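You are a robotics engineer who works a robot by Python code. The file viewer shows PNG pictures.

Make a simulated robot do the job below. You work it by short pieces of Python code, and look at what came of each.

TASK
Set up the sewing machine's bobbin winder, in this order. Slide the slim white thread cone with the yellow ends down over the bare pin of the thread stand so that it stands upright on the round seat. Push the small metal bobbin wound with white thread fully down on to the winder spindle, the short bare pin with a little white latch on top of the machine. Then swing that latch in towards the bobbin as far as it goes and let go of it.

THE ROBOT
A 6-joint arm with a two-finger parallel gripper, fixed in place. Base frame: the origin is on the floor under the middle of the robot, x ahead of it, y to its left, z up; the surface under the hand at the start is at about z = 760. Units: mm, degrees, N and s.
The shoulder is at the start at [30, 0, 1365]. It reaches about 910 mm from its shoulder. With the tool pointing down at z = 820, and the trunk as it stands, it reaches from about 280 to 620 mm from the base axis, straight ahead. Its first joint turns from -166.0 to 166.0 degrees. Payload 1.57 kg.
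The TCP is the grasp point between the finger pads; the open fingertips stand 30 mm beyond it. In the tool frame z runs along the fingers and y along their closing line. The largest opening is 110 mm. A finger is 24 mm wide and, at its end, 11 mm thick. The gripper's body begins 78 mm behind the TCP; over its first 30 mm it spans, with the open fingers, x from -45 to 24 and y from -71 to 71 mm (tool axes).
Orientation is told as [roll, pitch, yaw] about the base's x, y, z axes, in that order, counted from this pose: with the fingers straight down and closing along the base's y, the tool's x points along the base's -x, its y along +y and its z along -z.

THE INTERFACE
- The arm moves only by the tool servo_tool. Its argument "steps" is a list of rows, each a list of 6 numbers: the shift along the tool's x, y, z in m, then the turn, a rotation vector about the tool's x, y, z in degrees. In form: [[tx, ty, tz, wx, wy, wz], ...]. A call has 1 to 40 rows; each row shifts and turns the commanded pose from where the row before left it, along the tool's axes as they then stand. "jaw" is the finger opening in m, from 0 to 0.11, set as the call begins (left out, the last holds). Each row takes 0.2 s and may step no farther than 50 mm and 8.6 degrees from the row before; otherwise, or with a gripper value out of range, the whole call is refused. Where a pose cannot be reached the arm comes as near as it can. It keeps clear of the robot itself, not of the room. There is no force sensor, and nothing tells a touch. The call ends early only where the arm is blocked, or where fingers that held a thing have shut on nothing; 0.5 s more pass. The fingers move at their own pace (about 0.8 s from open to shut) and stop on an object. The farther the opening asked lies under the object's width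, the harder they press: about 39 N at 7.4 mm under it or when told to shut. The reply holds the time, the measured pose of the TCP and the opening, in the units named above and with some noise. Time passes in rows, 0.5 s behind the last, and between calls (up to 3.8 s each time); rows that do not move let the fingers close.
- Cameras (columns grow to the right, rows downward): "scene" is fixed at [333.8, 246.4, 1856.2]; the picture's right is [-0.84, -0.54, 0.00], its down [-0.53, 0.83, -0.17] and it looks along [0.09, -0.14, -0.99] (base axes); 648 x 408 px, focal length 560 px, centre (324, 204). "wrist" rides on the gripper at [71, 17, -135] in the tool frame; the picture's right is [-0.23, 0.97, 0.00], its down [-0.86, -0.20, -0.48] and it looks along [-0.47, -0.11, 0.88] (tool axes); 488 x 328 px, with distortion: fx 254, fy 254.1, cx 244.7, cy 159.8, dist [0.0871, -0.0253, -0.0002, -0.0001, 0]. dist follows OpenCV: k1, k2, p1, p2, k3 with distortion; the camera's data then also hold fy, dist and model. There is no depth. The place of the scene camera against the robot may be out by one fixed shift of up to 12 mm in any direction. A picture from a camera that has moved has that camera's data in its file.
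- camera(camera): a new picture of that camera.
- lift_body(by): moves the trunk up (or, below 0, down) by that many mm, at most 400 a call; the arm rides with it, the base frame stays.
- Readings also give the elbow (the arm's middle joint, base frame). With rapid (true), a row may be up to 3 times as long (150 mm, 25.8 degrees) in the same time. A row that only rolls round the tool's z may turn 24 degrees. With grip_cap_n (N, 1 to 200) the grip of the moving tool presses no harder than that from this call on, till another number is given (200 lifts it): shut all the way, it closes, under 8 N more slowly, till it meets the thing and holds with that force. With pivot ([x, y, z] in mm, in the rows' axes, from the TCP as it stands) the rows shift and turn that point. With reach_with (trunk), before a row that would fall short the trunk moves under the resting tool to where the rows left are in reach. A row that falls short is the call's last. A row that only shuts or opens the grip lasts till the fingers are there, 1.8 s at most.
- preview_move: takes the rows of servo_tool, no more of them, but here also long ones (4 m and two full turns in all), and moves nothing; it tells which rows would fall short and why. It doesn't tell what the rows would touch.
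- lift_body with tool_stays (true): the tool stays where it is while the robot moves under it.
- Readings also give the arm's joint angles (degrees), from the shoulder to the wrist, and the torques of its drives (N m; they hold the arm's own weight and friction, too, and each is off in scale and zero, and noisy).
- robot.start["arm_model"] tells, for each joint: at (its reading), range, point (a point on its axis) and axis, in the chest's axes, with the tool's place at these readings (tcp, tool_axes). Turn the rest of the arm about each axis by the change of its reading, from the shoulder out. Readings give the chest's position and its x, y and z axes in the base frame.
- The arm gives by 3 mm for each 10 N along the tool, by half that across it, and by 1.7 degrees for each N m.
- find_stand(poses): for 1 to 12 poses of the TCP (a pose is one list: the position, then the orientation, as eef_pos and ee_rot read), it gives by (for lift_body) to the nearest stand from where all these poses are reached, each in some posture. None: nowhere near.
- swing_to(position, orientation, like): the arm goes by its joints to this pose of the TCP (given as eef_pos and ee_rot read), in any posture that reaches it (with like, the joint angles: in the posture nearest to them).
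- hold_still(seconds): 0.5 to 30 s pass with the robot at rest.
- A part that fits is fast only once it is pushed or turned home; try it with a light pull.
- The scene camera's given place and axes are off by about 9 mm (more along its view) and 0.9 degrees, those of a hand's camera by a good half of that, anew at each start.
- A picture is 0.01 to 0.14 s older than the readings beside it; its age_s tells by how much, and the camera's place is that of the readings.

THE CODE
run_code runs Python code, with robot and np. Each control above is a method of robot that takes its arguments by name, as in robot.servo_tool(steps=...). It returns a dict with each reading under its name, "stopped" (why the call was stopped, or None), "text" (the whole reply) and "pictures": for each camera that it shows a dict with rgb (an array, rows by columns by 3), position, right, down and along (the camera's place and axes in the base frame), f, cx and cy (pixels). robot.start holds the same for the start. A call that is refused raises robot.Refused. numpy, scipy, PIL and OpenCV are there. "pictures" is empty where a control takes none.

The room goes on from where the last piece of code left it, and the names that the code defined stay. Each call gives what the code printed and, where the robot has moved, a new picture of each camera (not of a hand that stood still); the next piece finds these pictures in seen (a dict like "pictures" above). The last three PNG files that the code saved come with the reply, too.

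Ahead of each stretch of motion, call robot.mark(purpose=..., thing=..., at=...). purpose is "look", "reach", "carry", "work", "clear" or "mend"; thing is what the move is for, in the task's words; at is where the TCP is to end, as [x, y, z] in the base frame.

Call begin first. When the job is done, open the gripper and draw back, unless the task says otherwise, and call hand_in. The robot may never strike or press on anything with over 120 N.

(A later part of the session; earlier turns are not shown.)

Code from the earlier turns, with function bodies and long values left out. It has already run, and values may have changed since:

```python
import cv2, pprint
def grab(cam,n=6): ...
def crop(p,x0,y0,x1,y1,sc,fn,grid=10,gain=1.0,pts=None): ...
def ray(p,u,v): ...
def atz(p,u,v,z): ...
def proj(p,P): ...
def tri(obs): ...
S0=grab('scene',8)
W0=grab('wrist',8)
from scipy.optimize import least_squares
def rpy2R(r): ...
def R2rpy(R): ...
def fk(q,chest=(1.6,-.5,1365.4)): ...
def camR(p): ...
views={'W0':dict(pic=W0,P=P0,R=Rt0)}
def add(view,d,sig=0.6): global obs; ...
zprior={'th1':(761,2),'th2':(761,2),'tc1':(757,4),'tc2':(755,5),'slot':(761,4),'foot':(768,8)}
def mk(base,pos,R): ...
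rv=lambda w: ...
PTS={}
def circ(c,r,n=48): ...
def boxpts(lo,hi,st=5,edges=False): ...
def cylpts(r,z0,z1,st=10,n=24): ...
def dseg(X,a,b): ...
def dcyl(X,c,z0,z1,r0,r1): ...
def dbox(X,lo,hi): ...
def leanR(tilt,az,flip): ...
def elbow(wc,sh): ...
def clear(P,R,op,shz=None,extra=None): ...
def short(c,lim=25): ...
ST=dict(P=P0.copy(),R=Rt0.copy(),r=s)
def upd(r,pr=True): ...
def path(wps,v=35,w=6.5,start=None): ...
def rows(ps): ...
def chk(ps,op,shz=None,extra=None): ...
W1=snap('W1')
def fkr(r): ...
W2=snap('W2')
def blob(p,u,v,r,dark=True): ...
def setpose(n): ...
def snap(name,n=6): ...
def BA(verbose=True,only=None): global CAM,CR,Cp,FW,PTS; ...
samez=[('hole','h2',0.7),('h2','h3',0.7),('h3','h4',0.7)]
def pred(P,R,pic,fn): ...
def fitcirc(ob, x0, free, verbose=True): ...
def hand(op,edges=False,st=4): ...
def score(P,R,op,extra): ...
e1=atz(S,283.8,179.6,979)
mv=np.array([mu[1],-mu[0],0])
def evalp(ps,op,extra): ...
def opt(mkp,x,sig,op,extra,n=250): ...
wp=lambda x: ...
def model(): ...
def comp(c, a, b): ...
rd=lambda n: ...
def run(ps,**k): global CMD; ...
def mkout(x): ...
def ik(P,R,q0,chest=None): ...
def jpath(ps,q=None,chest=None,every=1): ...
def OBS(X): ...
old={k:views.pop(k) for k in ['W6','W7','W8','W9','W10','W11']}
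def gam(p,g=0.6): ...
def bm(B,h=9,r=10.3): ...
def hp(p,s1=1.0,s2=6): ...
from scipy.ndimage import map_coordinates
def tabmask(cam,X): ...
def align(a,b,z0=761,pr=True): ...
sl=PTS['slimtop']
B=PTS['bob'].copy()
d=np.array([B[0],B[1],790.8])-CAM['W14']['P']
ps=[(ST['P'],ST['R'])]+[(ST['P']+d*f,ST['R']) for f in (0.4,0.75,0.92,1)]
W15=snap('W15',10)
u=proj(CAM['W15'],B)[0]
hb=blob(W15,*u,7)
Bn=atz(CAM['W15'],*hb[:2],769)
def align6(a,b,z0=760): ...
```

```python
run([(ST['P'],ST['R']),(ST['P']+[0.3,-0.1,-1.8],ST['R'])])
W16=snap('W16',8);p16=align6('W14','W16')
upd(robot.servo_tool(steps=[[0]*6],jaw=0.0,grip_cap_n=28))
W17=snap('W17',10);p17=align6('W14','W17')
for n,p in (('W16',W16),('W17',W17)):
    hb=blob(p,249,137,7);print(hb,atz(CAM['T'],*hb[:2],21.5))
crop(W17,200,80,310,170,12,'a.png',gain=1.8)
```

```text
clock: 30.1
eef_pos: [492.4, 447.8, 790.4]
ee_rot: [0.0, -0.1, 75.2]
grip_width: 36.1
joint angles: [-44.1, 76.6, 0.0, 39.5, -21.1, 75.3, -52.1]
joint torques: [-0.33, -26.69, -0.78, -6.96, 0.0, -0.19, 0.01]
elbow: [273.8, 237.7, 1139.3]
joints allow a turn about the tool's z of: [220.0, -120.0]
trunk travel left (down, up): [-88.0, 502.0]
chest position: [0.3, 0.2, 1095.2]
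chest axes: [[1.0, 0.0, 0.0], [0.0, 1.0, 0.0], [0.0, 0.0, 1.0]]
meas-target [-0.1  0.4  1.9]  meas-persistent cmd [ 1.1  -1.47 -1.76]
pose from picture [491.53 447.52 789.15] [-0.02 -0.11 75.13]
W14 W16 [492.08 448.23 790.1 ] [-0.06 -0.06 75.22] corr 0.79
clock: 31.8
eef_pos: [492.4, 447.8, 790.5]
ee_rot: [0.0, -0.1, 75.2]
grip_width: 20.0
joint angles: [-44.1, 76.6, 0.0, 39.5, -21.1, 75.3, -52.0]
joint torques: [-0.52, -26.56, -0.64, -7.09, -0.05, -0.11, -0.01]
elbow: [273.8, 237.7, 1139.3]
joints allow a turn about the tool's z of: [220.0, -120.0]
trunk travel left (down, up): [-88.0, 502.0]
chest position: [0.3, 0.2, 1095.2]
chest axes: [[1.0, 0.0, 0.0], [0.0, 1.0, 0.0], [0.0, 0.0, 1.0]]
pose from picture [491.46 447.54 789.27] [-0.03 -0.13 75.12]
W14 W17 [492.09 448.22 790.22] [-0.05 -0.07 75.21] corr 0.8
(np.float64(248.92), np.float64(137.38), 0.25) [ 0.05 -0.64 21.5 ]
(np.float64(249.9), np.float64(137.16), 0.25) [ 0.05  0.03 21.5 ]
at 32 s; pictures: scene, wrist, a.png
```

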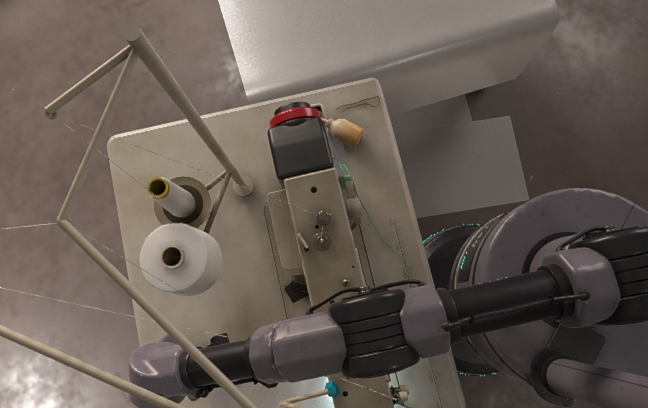

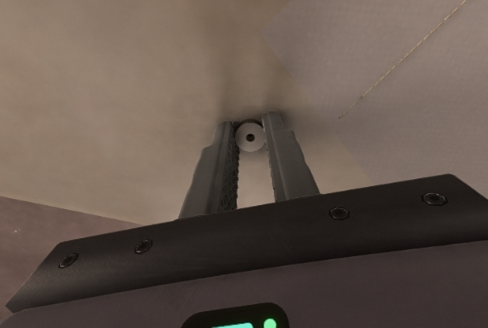

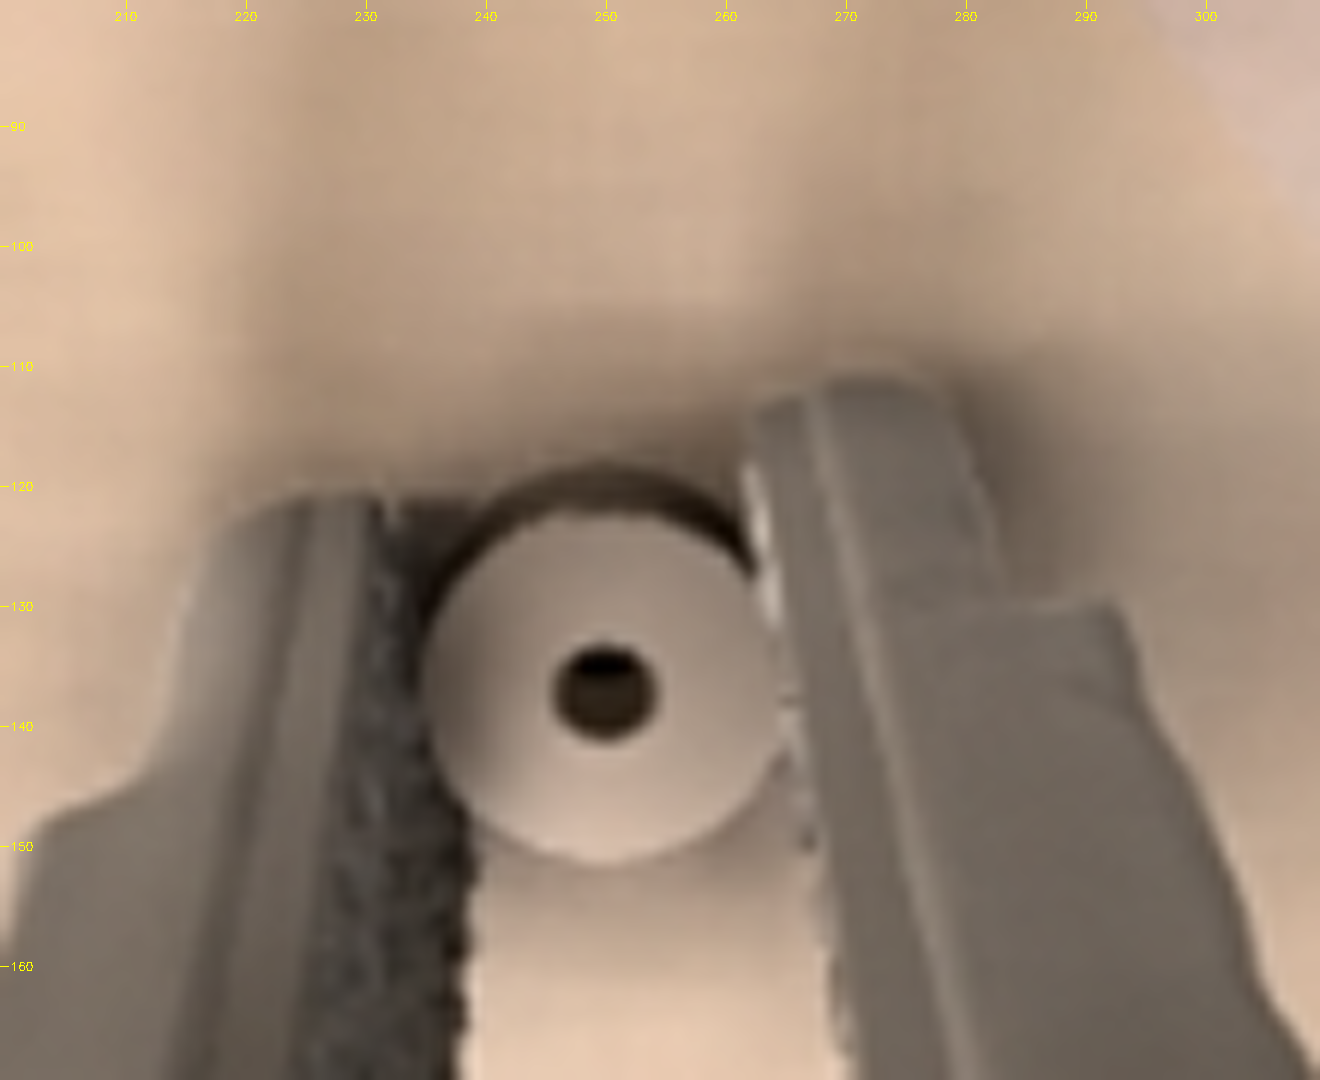

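```python
for k in ['W15','W16','W17']: old[k]=views.pop(k)
SP=PTS['sptop'].copy();RW=leanR(0,258,0)
bobT=np.vstack([circ([0,0,30],10.3,12),circ([0,0,21.5],10.3,12)])
ps=path([(ST['P']+[0,-1,25],ST['R']),((466,402,945),leanR(0,256,0)),((432,300,1045),leanR(0,257,0)),((SP[0],SP[1],1088),RW)],v=34);c=chk(ps,20,None,bobT);print(len(ps),c)
pv=robot.preview_move(steps=rows(ps))['text'];print(pv)
assert min(v[0] for k,v in c.items() if k!='thread')>18 and 'every row' in pv
robot.mark(purpose='carry',thing='small metal bobbin wound with white thread',at=[float(SP[0]),float(SP[1]),1028])
run(ps)
W18=snap('W18',10)
allp=lambda: np.array([PTS[k] for k in ['hole','h2','h3','h4','disc','sptop','latchtip','mc1']])
crop(W18,100,0,440,200,5,'a.png',gain=1.4,pts=proj(CAM['W18'],allp()))
crop(W18,180,40,300,160,11,'b.png',gain=1.7)
```

```text
16 {'big': (33, 'body', 6), 'pole': (145, 'body', 14), 'mach': (56, 'fore', 0), 'lamp': (69, 'fore', 0), 'over': (41, 'fore', 10), 'thread': (-38, 'fore', 0), 'thread2': (35, 'body', 6), 'pin': (103, 'body', 2), 'slim': (153, 'body', 8)}
every row is in reach
clock: 35.3
eef_pos: [399.8, 164.0, 1086.5]
ee_rot: [-0.3, -0.1, 77.6]
grip_width: 20.0
joint angles: [-24.0, 10.6, 0.0, 103.6, -22.0, 77.4, -75.2]
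joint torques: [-0.8, -13.41, -0.94, -7.37, -0.07, -0.06, 0.02]
elbow: [122.0, 43.0, 1424.8]
joints allow a turn about the tool's z of: [240.0, -90.0]
trunk travel left (down, up): [-88.0, 502.0]
chest position: [0.4, 0.3, 1095.2]
chest axes: [[1.0, 0.0, -0.0001], [0.0, 1.0, -0.0001], [0.0001, 0.0001, 1.0]]
meas-target [-1.38  0.45 -1.5 ]  meas-persistent cmd [ 1.43 -1.66 -3.24]
pose from picture [ 399.01  163.81 1084.95] [-0.34  0.04 77.58]
at 35 s; pictures: scene, wrist, a.png, b.png
```

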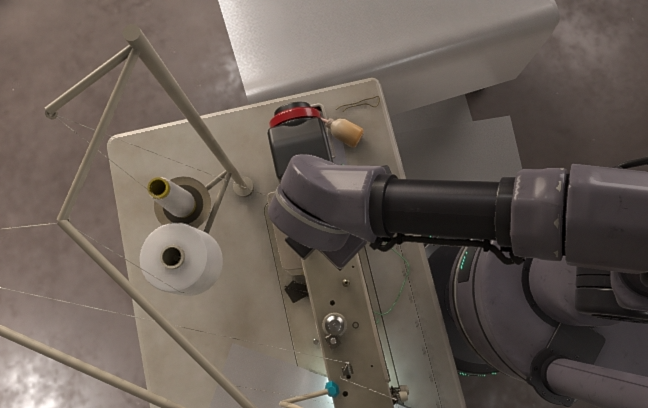

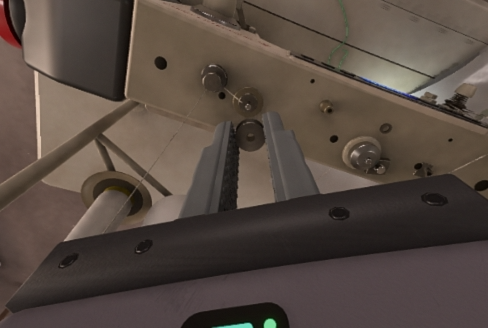

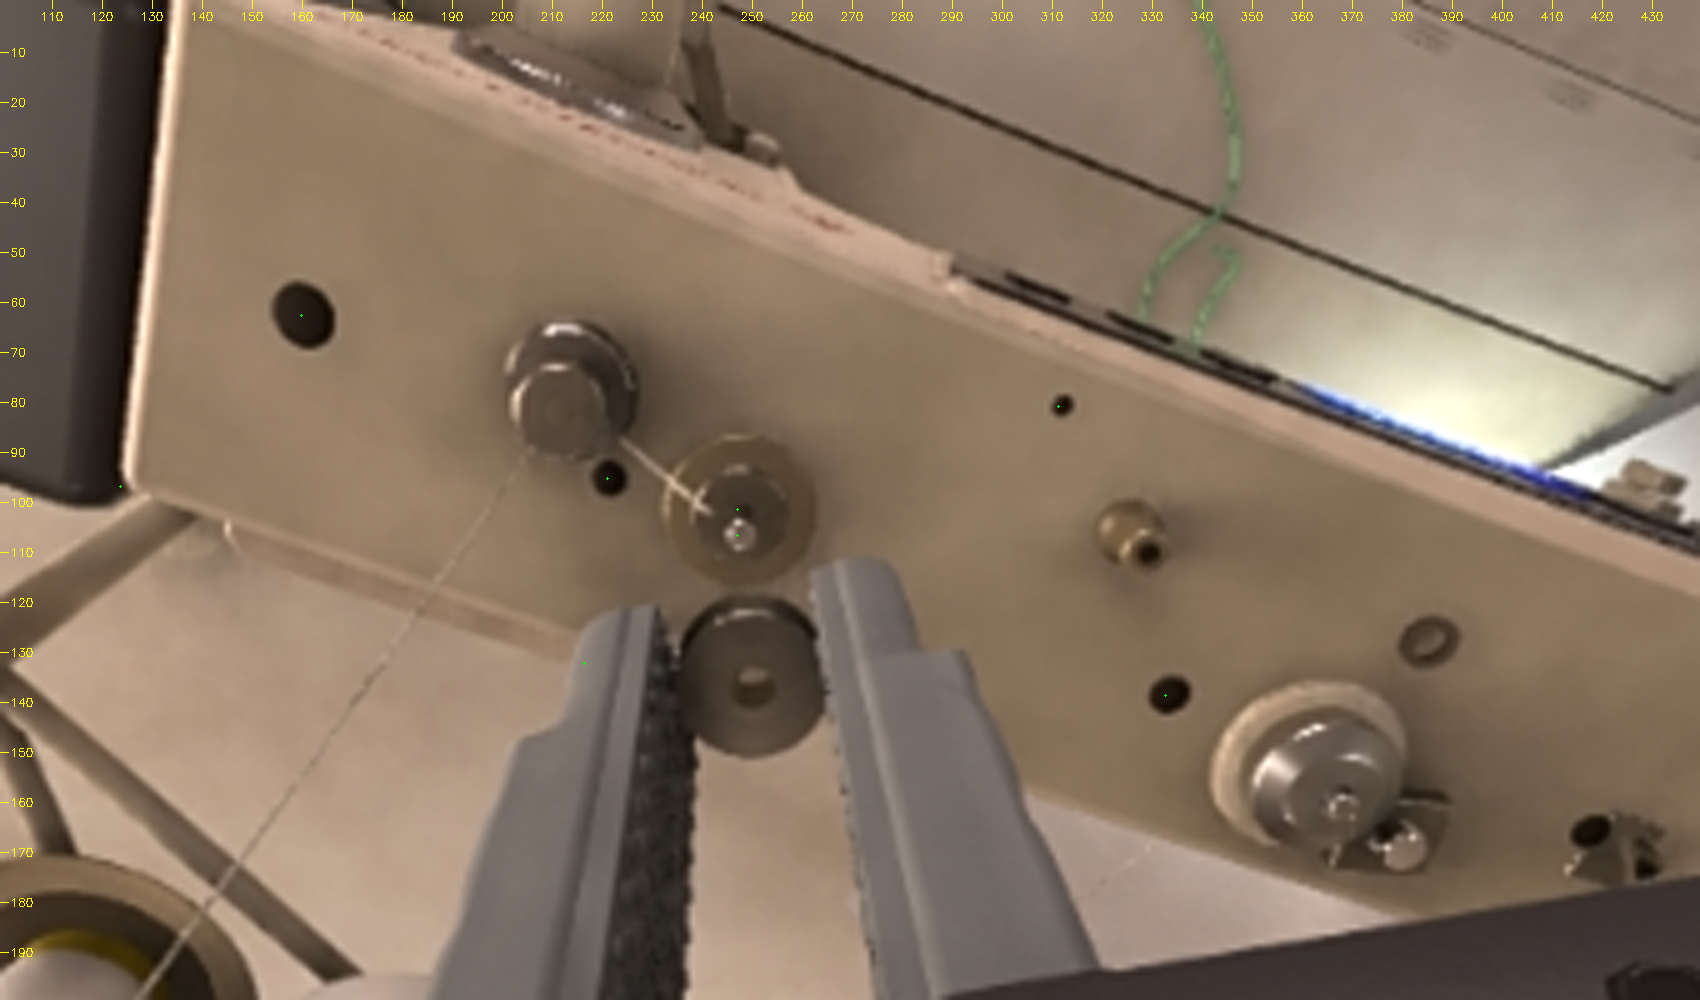

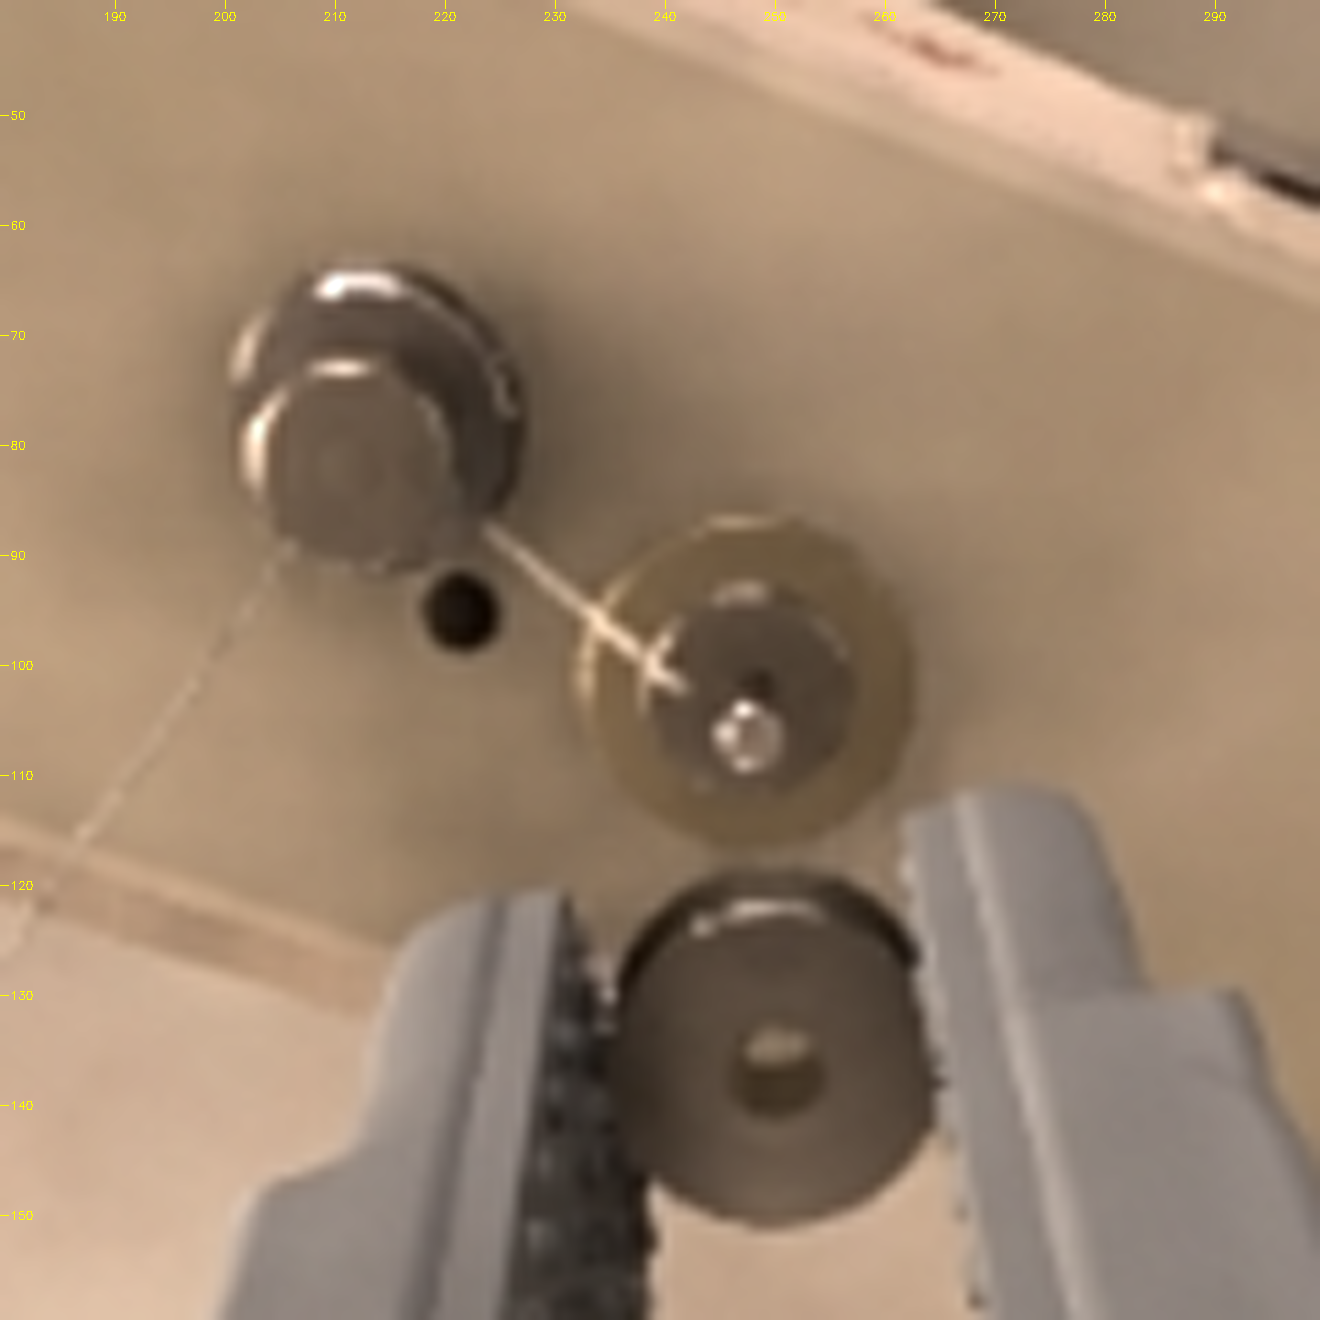

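```python
def edgefit(cam,pic,c,r,sign=1,w=1.6,n=72,pr=True,ang=None):
    g=pic['rgb'].mean(2);c=np.array(c,float)
    for it in range(3):
        pts=[]
        for t in np.linspace(0,2*np.pi,n,endpoint=False):
            if ang is not None and not ang(np.degrees(t)): continue
            rr=np.linspace(r-w,r+w,41);d=np.array([np.cos(t),np.sin(t),0]);uv=proj(cam,c+rr[:,None]*d)
            p=map_coordinates(g,[uv[:,1],uv[:,0]],order=3,mode='nearest');gr=np.gradient(p)*sign;k=gr.argmax()
            if 2<k<38 and gr[k]>0 and -gr.min()<0.45*gr[k]: pts.append(c[:2]+rr[k]*d[:2])
        pts=np.array(pts);so=least_squares(lambda x:np.hypot(*(pts-x[:2]).T)-x[2],[*c[:2],r],loss='cauchy',f_scale=0.2)
        c[:2]=so.x[:2];r=so.x[2]
    uv=proj(cam,c)[0]
    if pr: print(c,round(r,2),len(pts),'rms',so.fun.std().round(2),uv)
    return uv,r,c
add('S',{'ring':blob(S0,355.2,324.7,5),'nip':(345.7,282.1,.4)})
add('W2',{'nip':(330.4,22.8,.4)});add('W1',{'nip':(294.6,10,.5)})
add('W18',{'hole':blob(W18,160.4,62.6,9),'h2':blob(W18,221.6,95.3,4.7),'h3':blob(W18,312.2,80.6,4),'h4':blob(W18,333.5,138.4,6.5),'ring':blob(W18,385.5,127.8,8),'nip':(329.3,110,.3),'h5':blob(W18,451,139,4),'sptop':(247.6,106.4,.3),'disc':(247.5,101.5,.3)})
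samez+=[('h4','ring',.7),('h4','h5',.7)]
samez=[(a,b,.3) for a,b,_ in samez];samexy=[('seat','pintop',0.5),('disc','sptop',0.1)]
BA(only=['disc','sptop','hole','h2','h3','h4','ring','nip','latchtip'])
for v,p in (('S',S0),('W1',W1),('W2',W2),('W18',W18)):
    print(v);edgefit(CAM[v],p,PTS['disc'],14.3,w=2.2);edgefit(CAM[v],p,PTS['disc']+[0,0,3],8.8,w=2)
crop(W18,228,82,268,122,24,'a.png',gain=1.7,grid=5,pts=proj(CAM['W18'],np.vstack([circ(PTS['disc'],14.5),circ(PTS['disc']+[0,0,2.5],9),circ(PTS['sptop'],2.7,16)])))
crop(W2,254,61,294,101,24,'b.png',gain=1.7,grid=5,pts=proj(CAM['W2'],np.vstack([circ(PTS['disc'],14.5),circ(PTS['disc']+[0,0,2.5],9),circ(PTS['sptop'],2.7,16)])))
crop(S0,292,225,336,256,24,'c.png',gain=1.5,grid=5,pts=proj(CAM['S'],np.vstack([circ(PTS['disc'],14.5),circ(PTS['disc']+[0,0,2.5],9),circ(PTS['sptop'],2.7,16)])))
```

```text
cost 28.2 scene [ 8.46 -5.45 -9.54  0.69 -0.26  0.71] wrist [-5.13 -5.27  2.34 -0.1   0.04 -0.18] +- [0.5  0.41 0.72 0.13 0.11 0.12] [-1.03 -0.17]
disc [401.  163.5 980. ] +- [0.6 0.6 2.1] []
h2 [420.2 147.6 981.2] +- [0.6 0.5 1.4] []
h3 [340.6 171.3 981.4] +- [0.5 0.6 1.4] []
h4 [338.8 234.8 981.6] +- [0.5 0.7 1.4] []
hole [455.3 100.5 981.1] +- [0.7 0.5 1.5] []
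latchtip [437.7 173.5 996.1] +- [1.2 0.8 3.5] []
nip [336.6 198.3 995.2] +- [0.5 0.7 1.8] []
ring [291.6 244.9 981.6] +- [0.6 0.8 1.4] []
sptop [401.  163.5 995.9] +- [0.6 0.6 2. ] []
tool res [-0.01 -0.43  0.76 -0.74 -0.06 -0.02  0.46  1.34  1.18 -0.19 -2.1   0.91
  1.79  0.19]
W0 fit-reading [-1.18  0.39  0.64] fit-pic [ 1.32 -0.67 -0.29] [-0.12  0.03 -0.11]
W1 fit-reading [0.13 0.35 0.4 ] fit-pic [0.09 0.4  0.05] [-0.11 -4.18 24.87]
W2 fit-reading [-0.05  0.62  0.49] fit-pic [-0.33  0.51  0.2 ] [-0.   -4.05 24.85]
W3 fit-reading [-0.54  0.06 -0.67] fit-pic [ 0.06 -0.01  0.  ] [  0.13 -28.85  17.35]
W4 fit-reading [-0.99 -0.1  -0.54] fit-pic [-0.7 -0.2  0.4] [ -0.14 -28.39  11.96]
W5 fit-reading [-0.1   0.36 -0.71] fit-pic [-0.04 -0.73  0.24] [ -0.03 -34.    11.79]
W12 fit-reading [ 0.38 -0.69 -0.75] fit-pic [-0.06 -0.55  0.54] [ 0.21  0.27 75.26]
W13 fit-reading [ 0.32 -0.24 -0.56] fit-pic [0.23 0.91 0.8 ] [ 0.12  0.1  75.13]
W14 fit-reading [-0.08  0.15 -0.72] fit-pic [ 0.79 -0.74  0.62] [-0.02 -0.02 75.21]
W18 fit-reading [-0.16  0.03 -1.  ] fit-pic [0.63 0.22 0.55] [-0.43  0.01 77.61]
S
[400.74 163.99 979.96] 14.25 57 rms 0.26 [321.71 241.69]
[401.46 163.83 982.96] 8.82 44 rms 0.69 [321.34 241.14]
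W1
[400.96 164.22 979.96] 14.13 60 rms 0.43 [261.76  49.01]
[400.89 164.55 982.96] 8.38 49 rms 0.57 [262.08  49.34]
W2
[401.18 164.06 979.96] 14.42 54 rms 0.38 [273.26  81.49]
[400.44 164.37 982.96] 8.28 29 rms 0.58 [274.02  81.66]
W18
[400.92 164.29 979.96] 14.41 44 rms 0.29 [248.02 102.11]
[400.95 164.23 982.96] 8.65 31 rms 0.39 [247.98 102.98]
at 35 s; pictures: a.png, b.png, c.png
```

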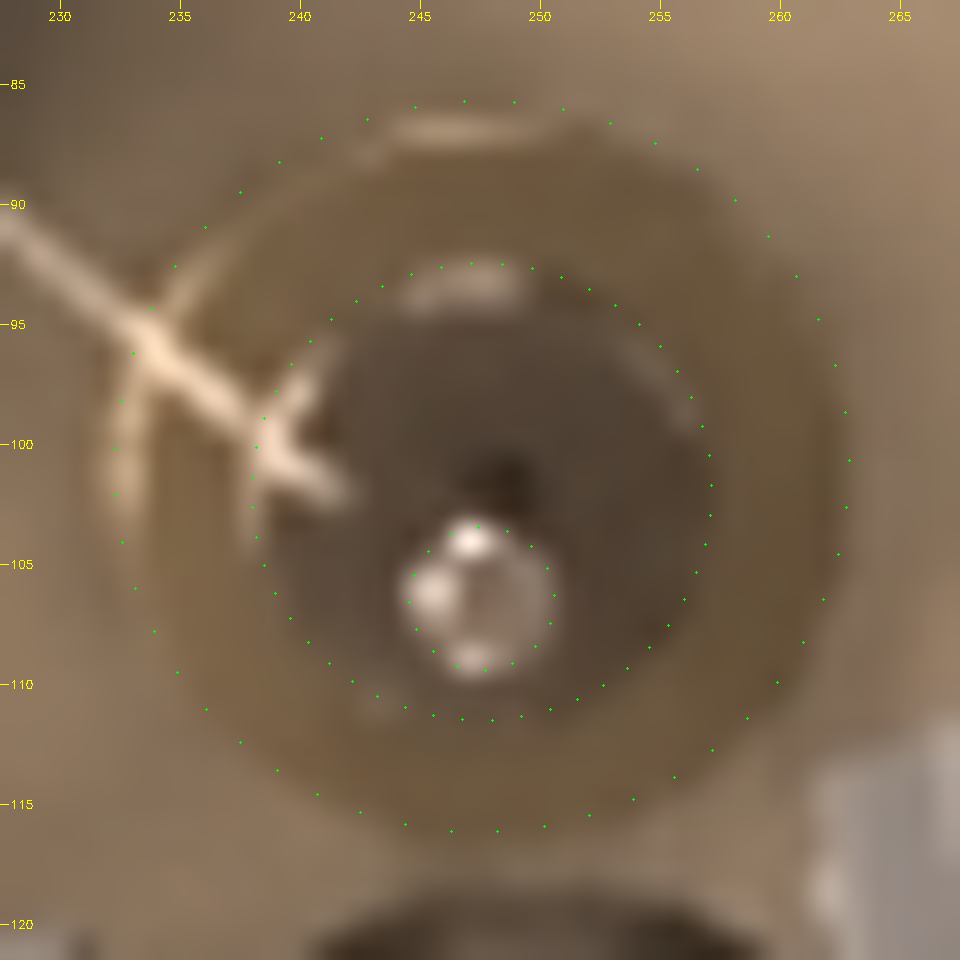

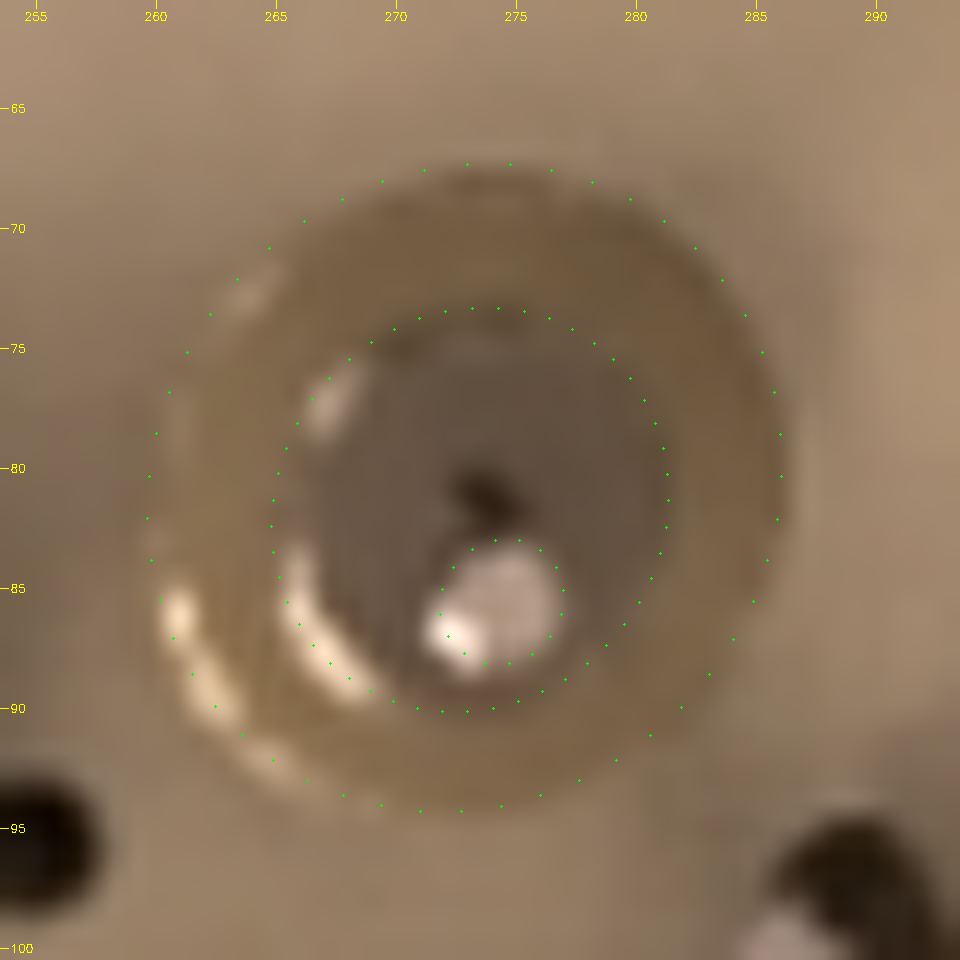

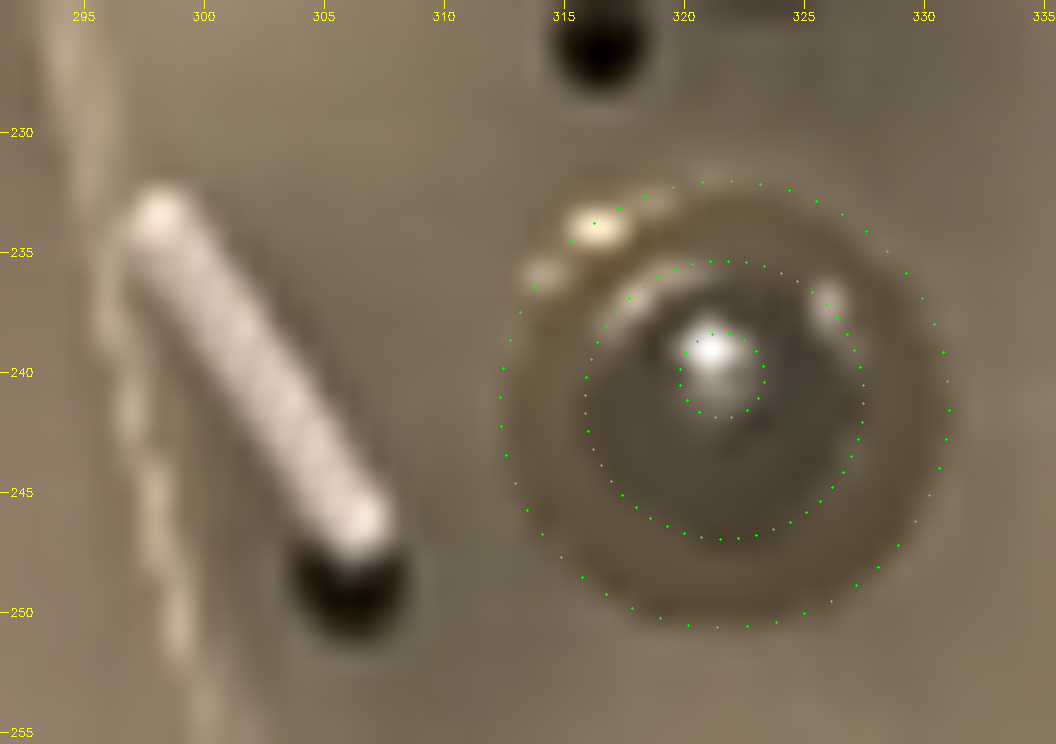

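```python
AX=np.array([400.8,163.6]);BT=np.array([0.0,0.1,30.0])
cur=(CAM['W18']['P'],CAM['W18']['R'])
RW=leanR(0,257.6,0)
ps=path([(np.array([*AX,1070.]),RW),(np.array([*AX,1034.]),RW)],v=15,start=cur)
run(ps)
W19=snap('W19',12)
LM={'hole':11,'h2':5.5,'h3':4.5,'h4':8,'ring':10}
for k in list(LM)+['nip','sptop']: print(k,proj(CAM['W19'],PTS[k]))
crop(W19,100,0,460,210,5,'a.png',gain=1.4,pts=proj(CAM['W19'],allp()))
crop(W19,190,80,290,170,13,'b.png',gain=1.9)
```

```text
clock: 36.6
eef_pos: [401.2, 163.4, 1036.2]
ee_rot: [0.4, 0.1, 78.0]
grip_width: 20.0
joint angles: [-23.6, 14.2, 0.0, 108.4, -18.3, 67.8, -73.1]
joint torques: [-0.45, -14.56, -0.87, -6.63, 0.05, -0.18, 0.02]
elbow: [141.5, 49.3, 1419.1]
joints allow a turn about the tool's z of: [240.0, -100.0]
trunk travel left (down, up): [-88.0, 502.0]
chest position: [0.2, 0.2, 1095.2]
chest axes: [[1.0, 0.0, 0.0001], [0.0, 1.0, 0.0], [-0.0001, 0.0, 1.0]]
meas-target [ 0.4 -0.2  2.2]  meas-persistent cmd [ 2.02 -1.9  -2.03]
pose from picture [ 399.37  162.86 1036.62] [ 0.48  0.12 78.01]
hole [[139.94  73.81]]
h2 [[216.49 112.91]]
h3 [[326.83  96.3 ]]
h4 [[350.36 163.52]]
ring [[412.88 151.74]]
nip [[348.05 132.22]]
sptop [[248.25 127.72]]
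at 37 s; pictures: scene, wrist, a.png, b.png
```

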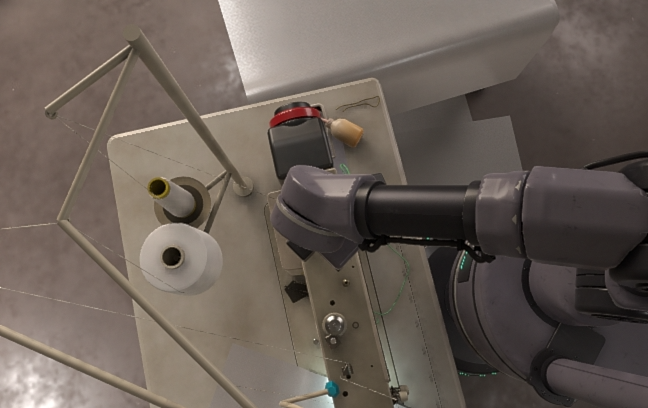

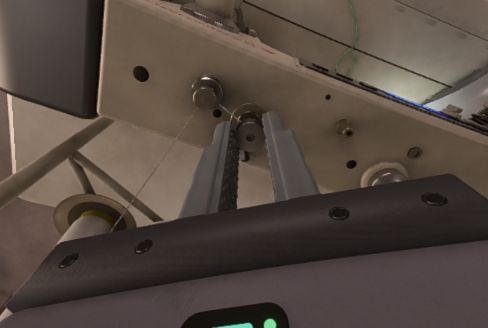

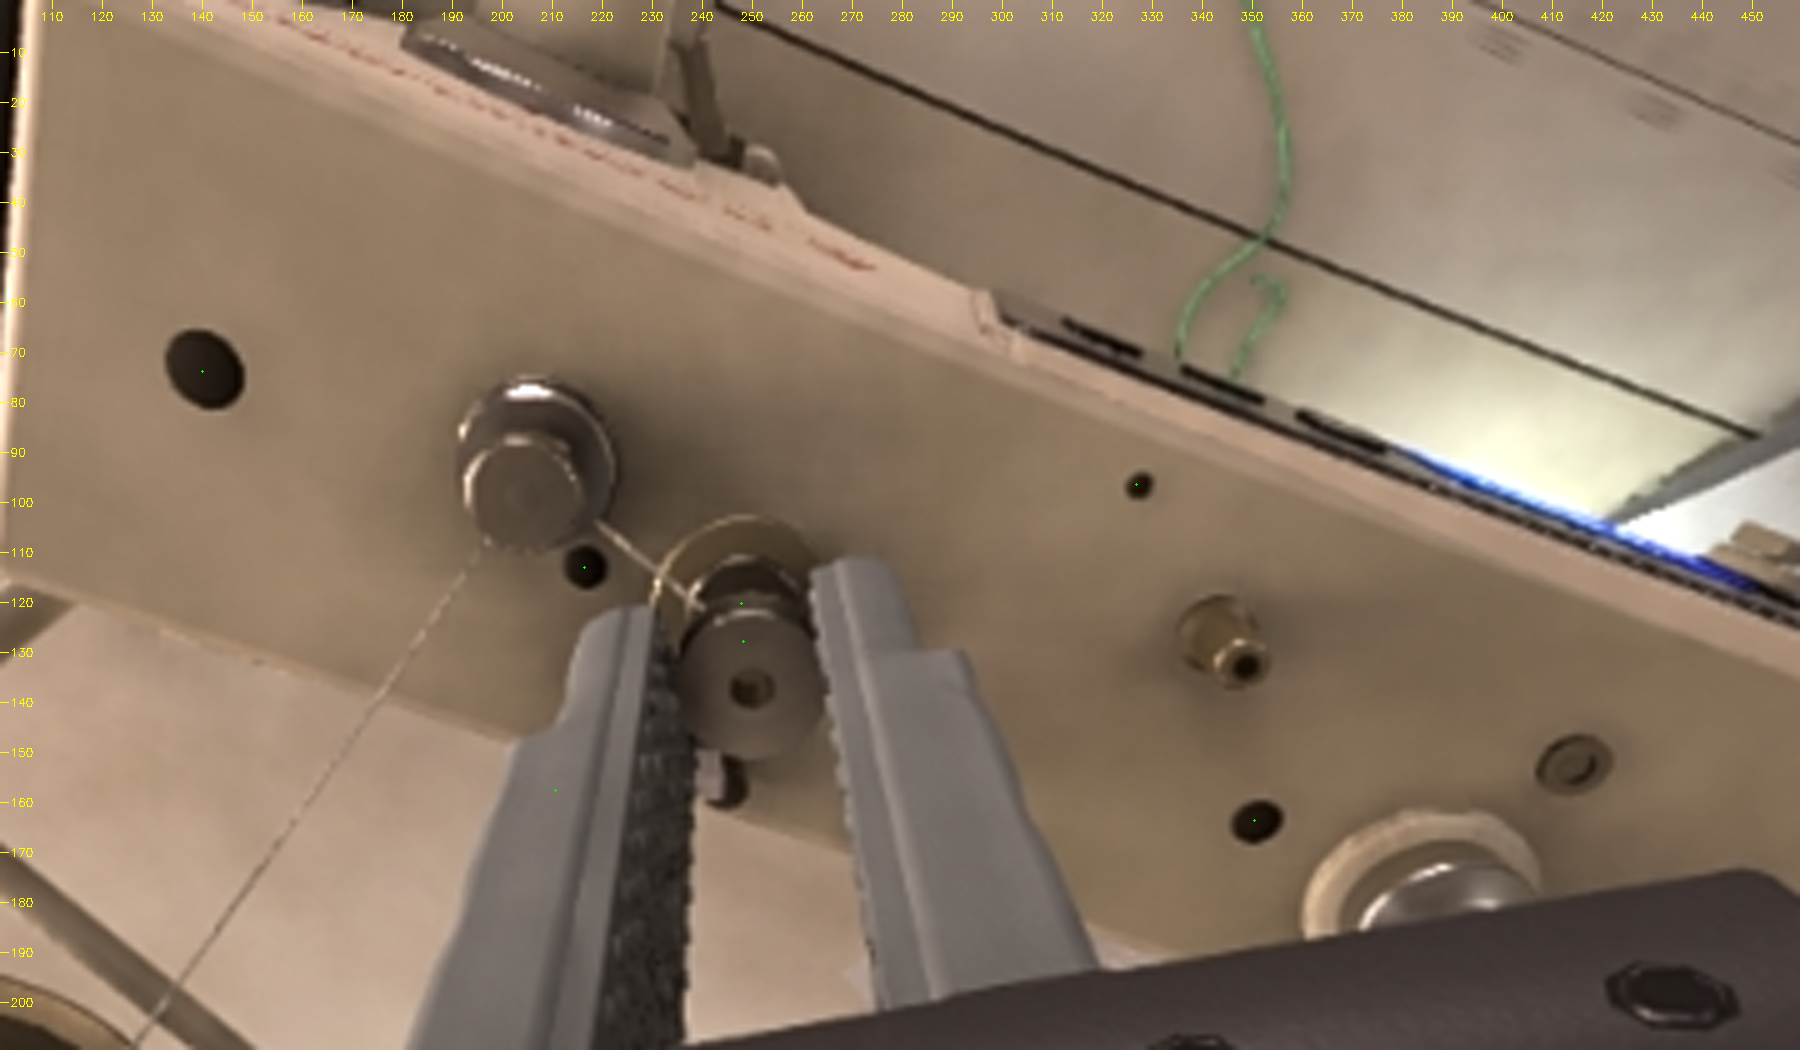

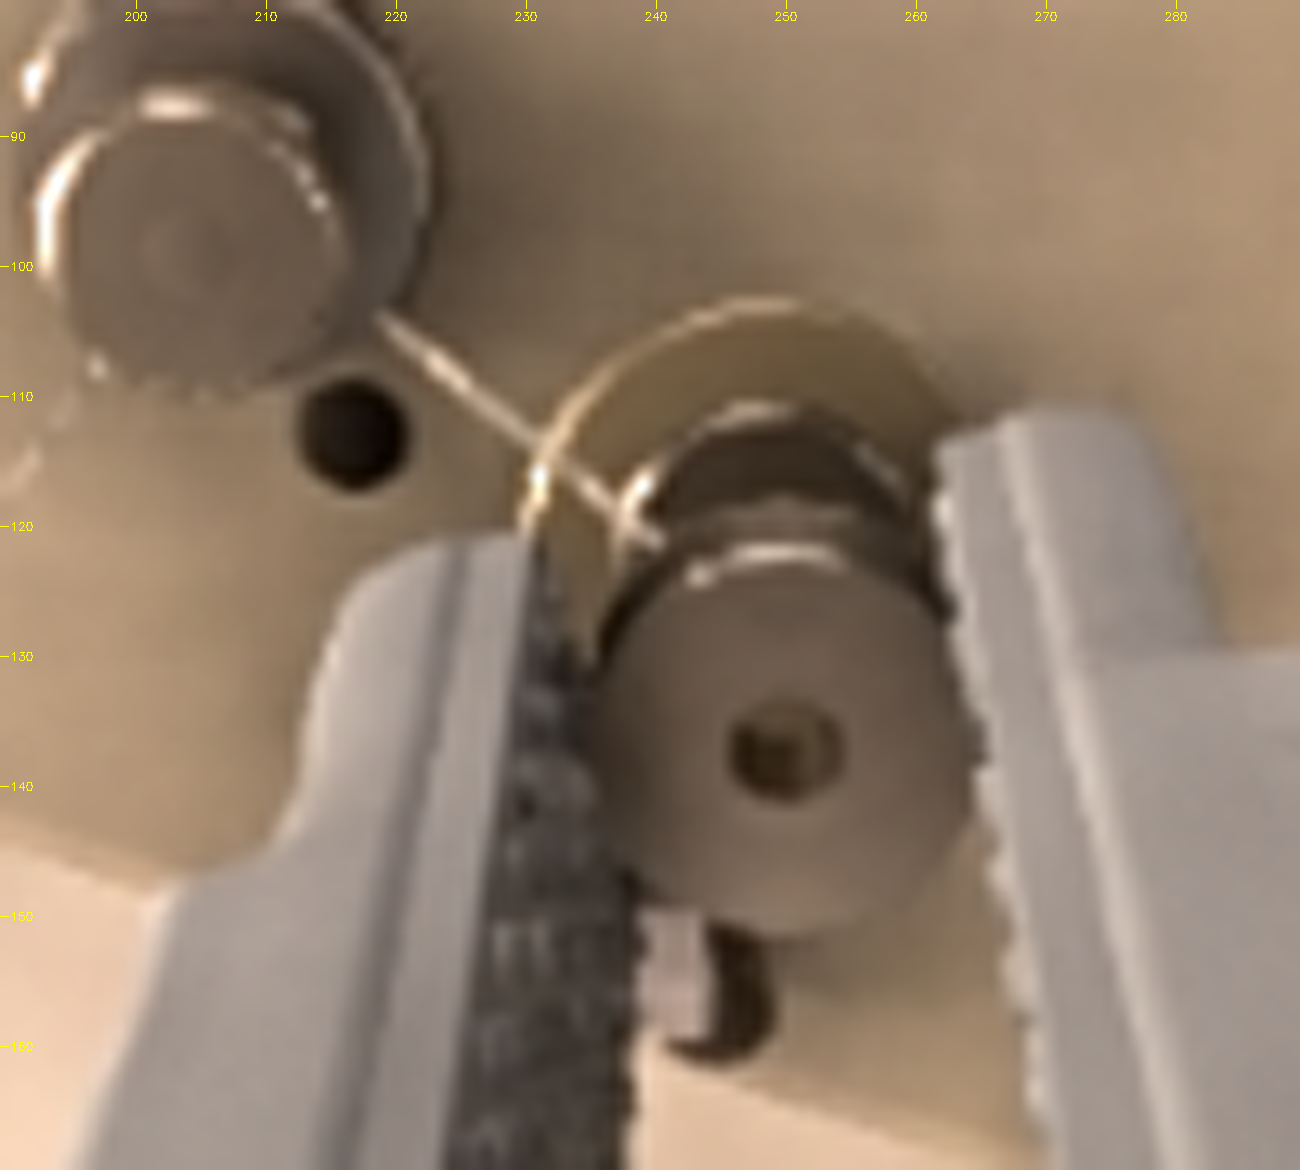

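```python
def marks(name):
    p=views[name]['pic'];d={}
    for k,r in LM.items():
        u=proj(CAM[name],PTS[k])[0]
        if 12<u[0]<476 and 12<u[1]<(246-0.158*u[0]-r-1):
            b=blob(p,*u,r);d[k]=(b[0],b[1],0.15 if k!='ring' else 0.4)
    return d
add('W19',marks('W19'));add('W19',{'nip':(348.8,132.7,.3)})
add('S',{'disc':(321.7,241.5,.3)});add('W2',{'disc':(273.2,81.2,.3)});add('W18',{'disc':(247.7,101.7,.3)});add('W1',{'disc':(261.6,48.9,.4)})
BA(only=['disc','sptop','hole','h2','h3','h4','ring','nip','latchtip','bob'])
def bobpos(c,zt=21.4): 
    t=atz(CAM['T'],249.9,137.25,zt);return t,c['P']+c['R']@np.array([t[0],t[1],zt+8.8])
print(bobpos(CAM['W19']))
for v,p in (('S',S0),('W1',W1),('W2',W2),('W18',W18)): edgefit(CAM[v],p,[*PTS['disc'][:2],PTS['h2'][2]+1],14.3,w=2.2)
S=CAM['S']
print('post',tri([(S,306.1,248.3),(CAM['W19'],244.5,157),(CAM['W2'],289.8,101)]))
print('latch root top',tri([(S,306.6,247.3),(CAM['W2'],288.8,101.6)]))
print('latch tip top',tri([(S,297.6,232.8),(CAM['W2'],274.5,119.3),(CAM['W1'],262.6,74.8)]))
print('cutter top',tri([(S,322.6,216.2),(CAM['W2'],240.7,97.3),(CAM['W18'],211.2,81.7),(CAM['W19'],204.3,98.2)]))
print('latch tip bottom candidates',[atz(CAM['W2'],272,115.6,z) for z in (984,987,990)])
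```

```text
cost 29.9 scene [ 8.84 -5.26 -9.44  0.68 -0.22  0.74] wrist [-5.22 -5.18  2.26 -0.07  0.   -0.18] +- [0.49 0.4  0.71 0.12 0.11 0.12] [-1.02 -0.18]
bob [492.7 447.5 769.1] +- [0.5 0.6 0.7] []
disc [400.9 163.8 980.3] +- [0.5 0.5 1.8] []
h2 [420.1 147.6 981.4] +- [0.5 0.4 1.3] []
h3 [340.5 171.4 981.5] +- [0.4 0.5 1.2] []
h4 [338.7 234.8 981.8] +- [0.4 0.6 1.2] []
hole [455.1 100.5 981.2] +- [0.6 0.4 1.3] []
latchtip [437.6 173.5 996.2] +- [1.2 0.8 3.5] []
nip [336.5 198.3 995.5] +- [0.5 0.7 1.4] []
ring [291.4 245.  981.9] +- [0.5 0.8 1.3] []
sptop [400.9 163.7 995.6] +- [0.5 0.5 1.8] []
tool res [ 0.02 -0.42  0.79 -0.73 -0.1  -0.02  0.44  1.36  1.18 -0.18 -2.14  0.92
  1.77  0.21]
W0 fit-reading [-1.21  0.41  0.67] fit-pic [ 1.29 -0.65 -0.26] [-0.11  0.03 -0.12]
W1 fit-reading [0.14 0.44 0.4 ] fit-pic [0.1  0.5  0.06] [-0.09 -4.19 24.85]
W2 fit-reading [-0.11  0.71  0.5 ] fit-pic [-0.39  0.61  0.21] [ 0.02 -4.06 24.83]
W3 fit-reading [-0.52  0.07 -0.66] fit-pic [0.08 0.   0.02] [  0.13 -28.85  17.35]
W4 fit-reading [-0.97 -0.12 -0.54] fit-pic [-0.68 -0.22  0.4 ] [ -0.14 -28.39  11.95]
W5 fit-reading [-0.09  0.31 -0.71] fit-pic [-0.03 -0.78  0.25] [ -0.03 -34.    11.79]
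W12 fit-reading [ 0.34 -0.67 -0.75] fit-pic [-0.1  -0.53  0.54] [ 0.22  0.27 75.26]
W13 fit-reading [ 0.29 -0.27 -0.57] fit-pic [0.2  0.88 0.79] [ 0.12  0.1  75.13]
W14 fit-reading [-0.1   0.07 -0.75] fit-pic [ 0.77 -0.82  0.59] [-0.02 -0.02 75.21]
W18 fit-reading [-0.26  0.09 -0.84] fit-pic [0.53 0.28 0.71] [-0.39 -0.   77.58]
W19 fit-reading [-0.71 -0.36  0.09] fit-pic [ 1.12  0.18 -0.33] [ 0.37  0.14 78.09]
(array([ 0.02,  0.07, 21.4 ]), array([ 400.21,  163.  , 1006.09]))
[400.44 164.2  982.35] 14.21 57 rms 0.26 [321.71 241.68]
[400.47 164.05 982.35] 14.02 61 rms 0.44 [261.8   49.01]
[400.45 163.67 982.35] 14.3 54 rms 0.38 [273.24  81.46]
[400.5  163.74 982.35] 14.28 44 rms 0.28 [248.02 102.1 ]
post (array([414.9, 186. , 991.4]), [0.2, 0.2, 0.4])
latch root top (array([415.1, 184.4, 993.4]), [0.3, 0.3])
latch tip top (array([437.7, 173.6, 996.5]), [0.5, 0.5, 0.3])
cutter top (array([419.4, 131.1, 997.1]), [0.5, 0.3, 0.3, 0.2])
latch tip bottom candidates [array([438.3 , 172.49, 984.  ]), array([437.15, 171.85, 987.  ]), array([435.99, 171.21, 990.  ])]
at 37 s; pictures: none, as the robot has not moved
```

```python
AX=np.array([400.7,163.75])
def loc(name,n=8):
    snap(name,n);m=marks(name);v=views.pop(name);old[name]=v
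    X=np.array([PTS[k] for k in m]);U=np.array([m[k] for k in m])
    def cam(x):
        R=rv(x[3:])@v['R'];P=v['P']+x[:3];c=mk(v['pic'],P+R@Cp,R@CR);c['P']=P;c['R']=R;return c
    so=least_squares(lambda x:np.r_[((proj(cam(x),X)-U[:,:2])/U[:,2:]).ravel(),x[:3]/1.0,x[3:]/0.1],np.zeros(6),loss='soft_l1',f_scale=2)
    CAM[name]=c=cam(so.x);b=bobpos(c)[1]
    print(name,'TCP',c['P'],R2rpy(c['R']),list(m),'res',np.abs(so.fun[:-6]).max().round(1),'bobbin bottom',b,'off axis',b[:2]-AX)
    return c
def nudge(d,fr=(0.5,0.85,1),**k): return run([(ST['P'],ST['R'])]+[(ST['P']+np.array(d)*f,ST['R']) for f in fr],**k)
b=bobpos(CAM['W19'])[1]
d=np.r_[AX-b[:2],998.3-b[2]]
nudge(d,fr=(np.array([.7,.7,.4]),np.array([1,1,.8]),1))
c=loc('W20')
crop(old['W20']['pic'],190,80,290,170,13,'b.png',gain=1.9,pts=proj(c,circ([*AX,995.8],2.7,16)))
```

```text
clock: 37.4
eef_pos: [400.5, 164.1, 1028.1]
ee_rot: [0.4, 0.1, 78.0]
grip_width: 20.0
joint angles: [-23.8, 14.9, 0.0, 108.9, -17.9, 66.4, -72.5]
joint torques: [-0.12, -14.35, -0.74, -6.15, -0.02, -0.11, 0.01]
elbow: [144.2, 48.0, 1417.7]
joints allow a turn about the tool's z of: [240.0, -100.0]
trunk travel left (down, up): [-88.0, 502.0]
chest position: [0.3, 0.3, 1095.2]
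chest axes: [[1.0, 0.0, 0.0], [0.0, 1.0, -0.0001], [0.0, 0.0001, 1.0]]
meas-target [-1.19 -0.05 -0.31]  meas-persistent cmd [ 0.82 -1.96 -2.34]
pose from picture [ 400.89  164.53 1028.35] [ 0.46  0.1  78.06]
W20 TCP [ 401.24  164.55 1029.14] [ 0.38  0.11 78.1 ] ['hole', 'h2', 'h3', 'h4', 'ring'] res 1.0 bobbin bottom [400.96 164.53 998.94] off axis [0.26 0.78]
at 37 s; pictures: scene, wrist, b.png
```

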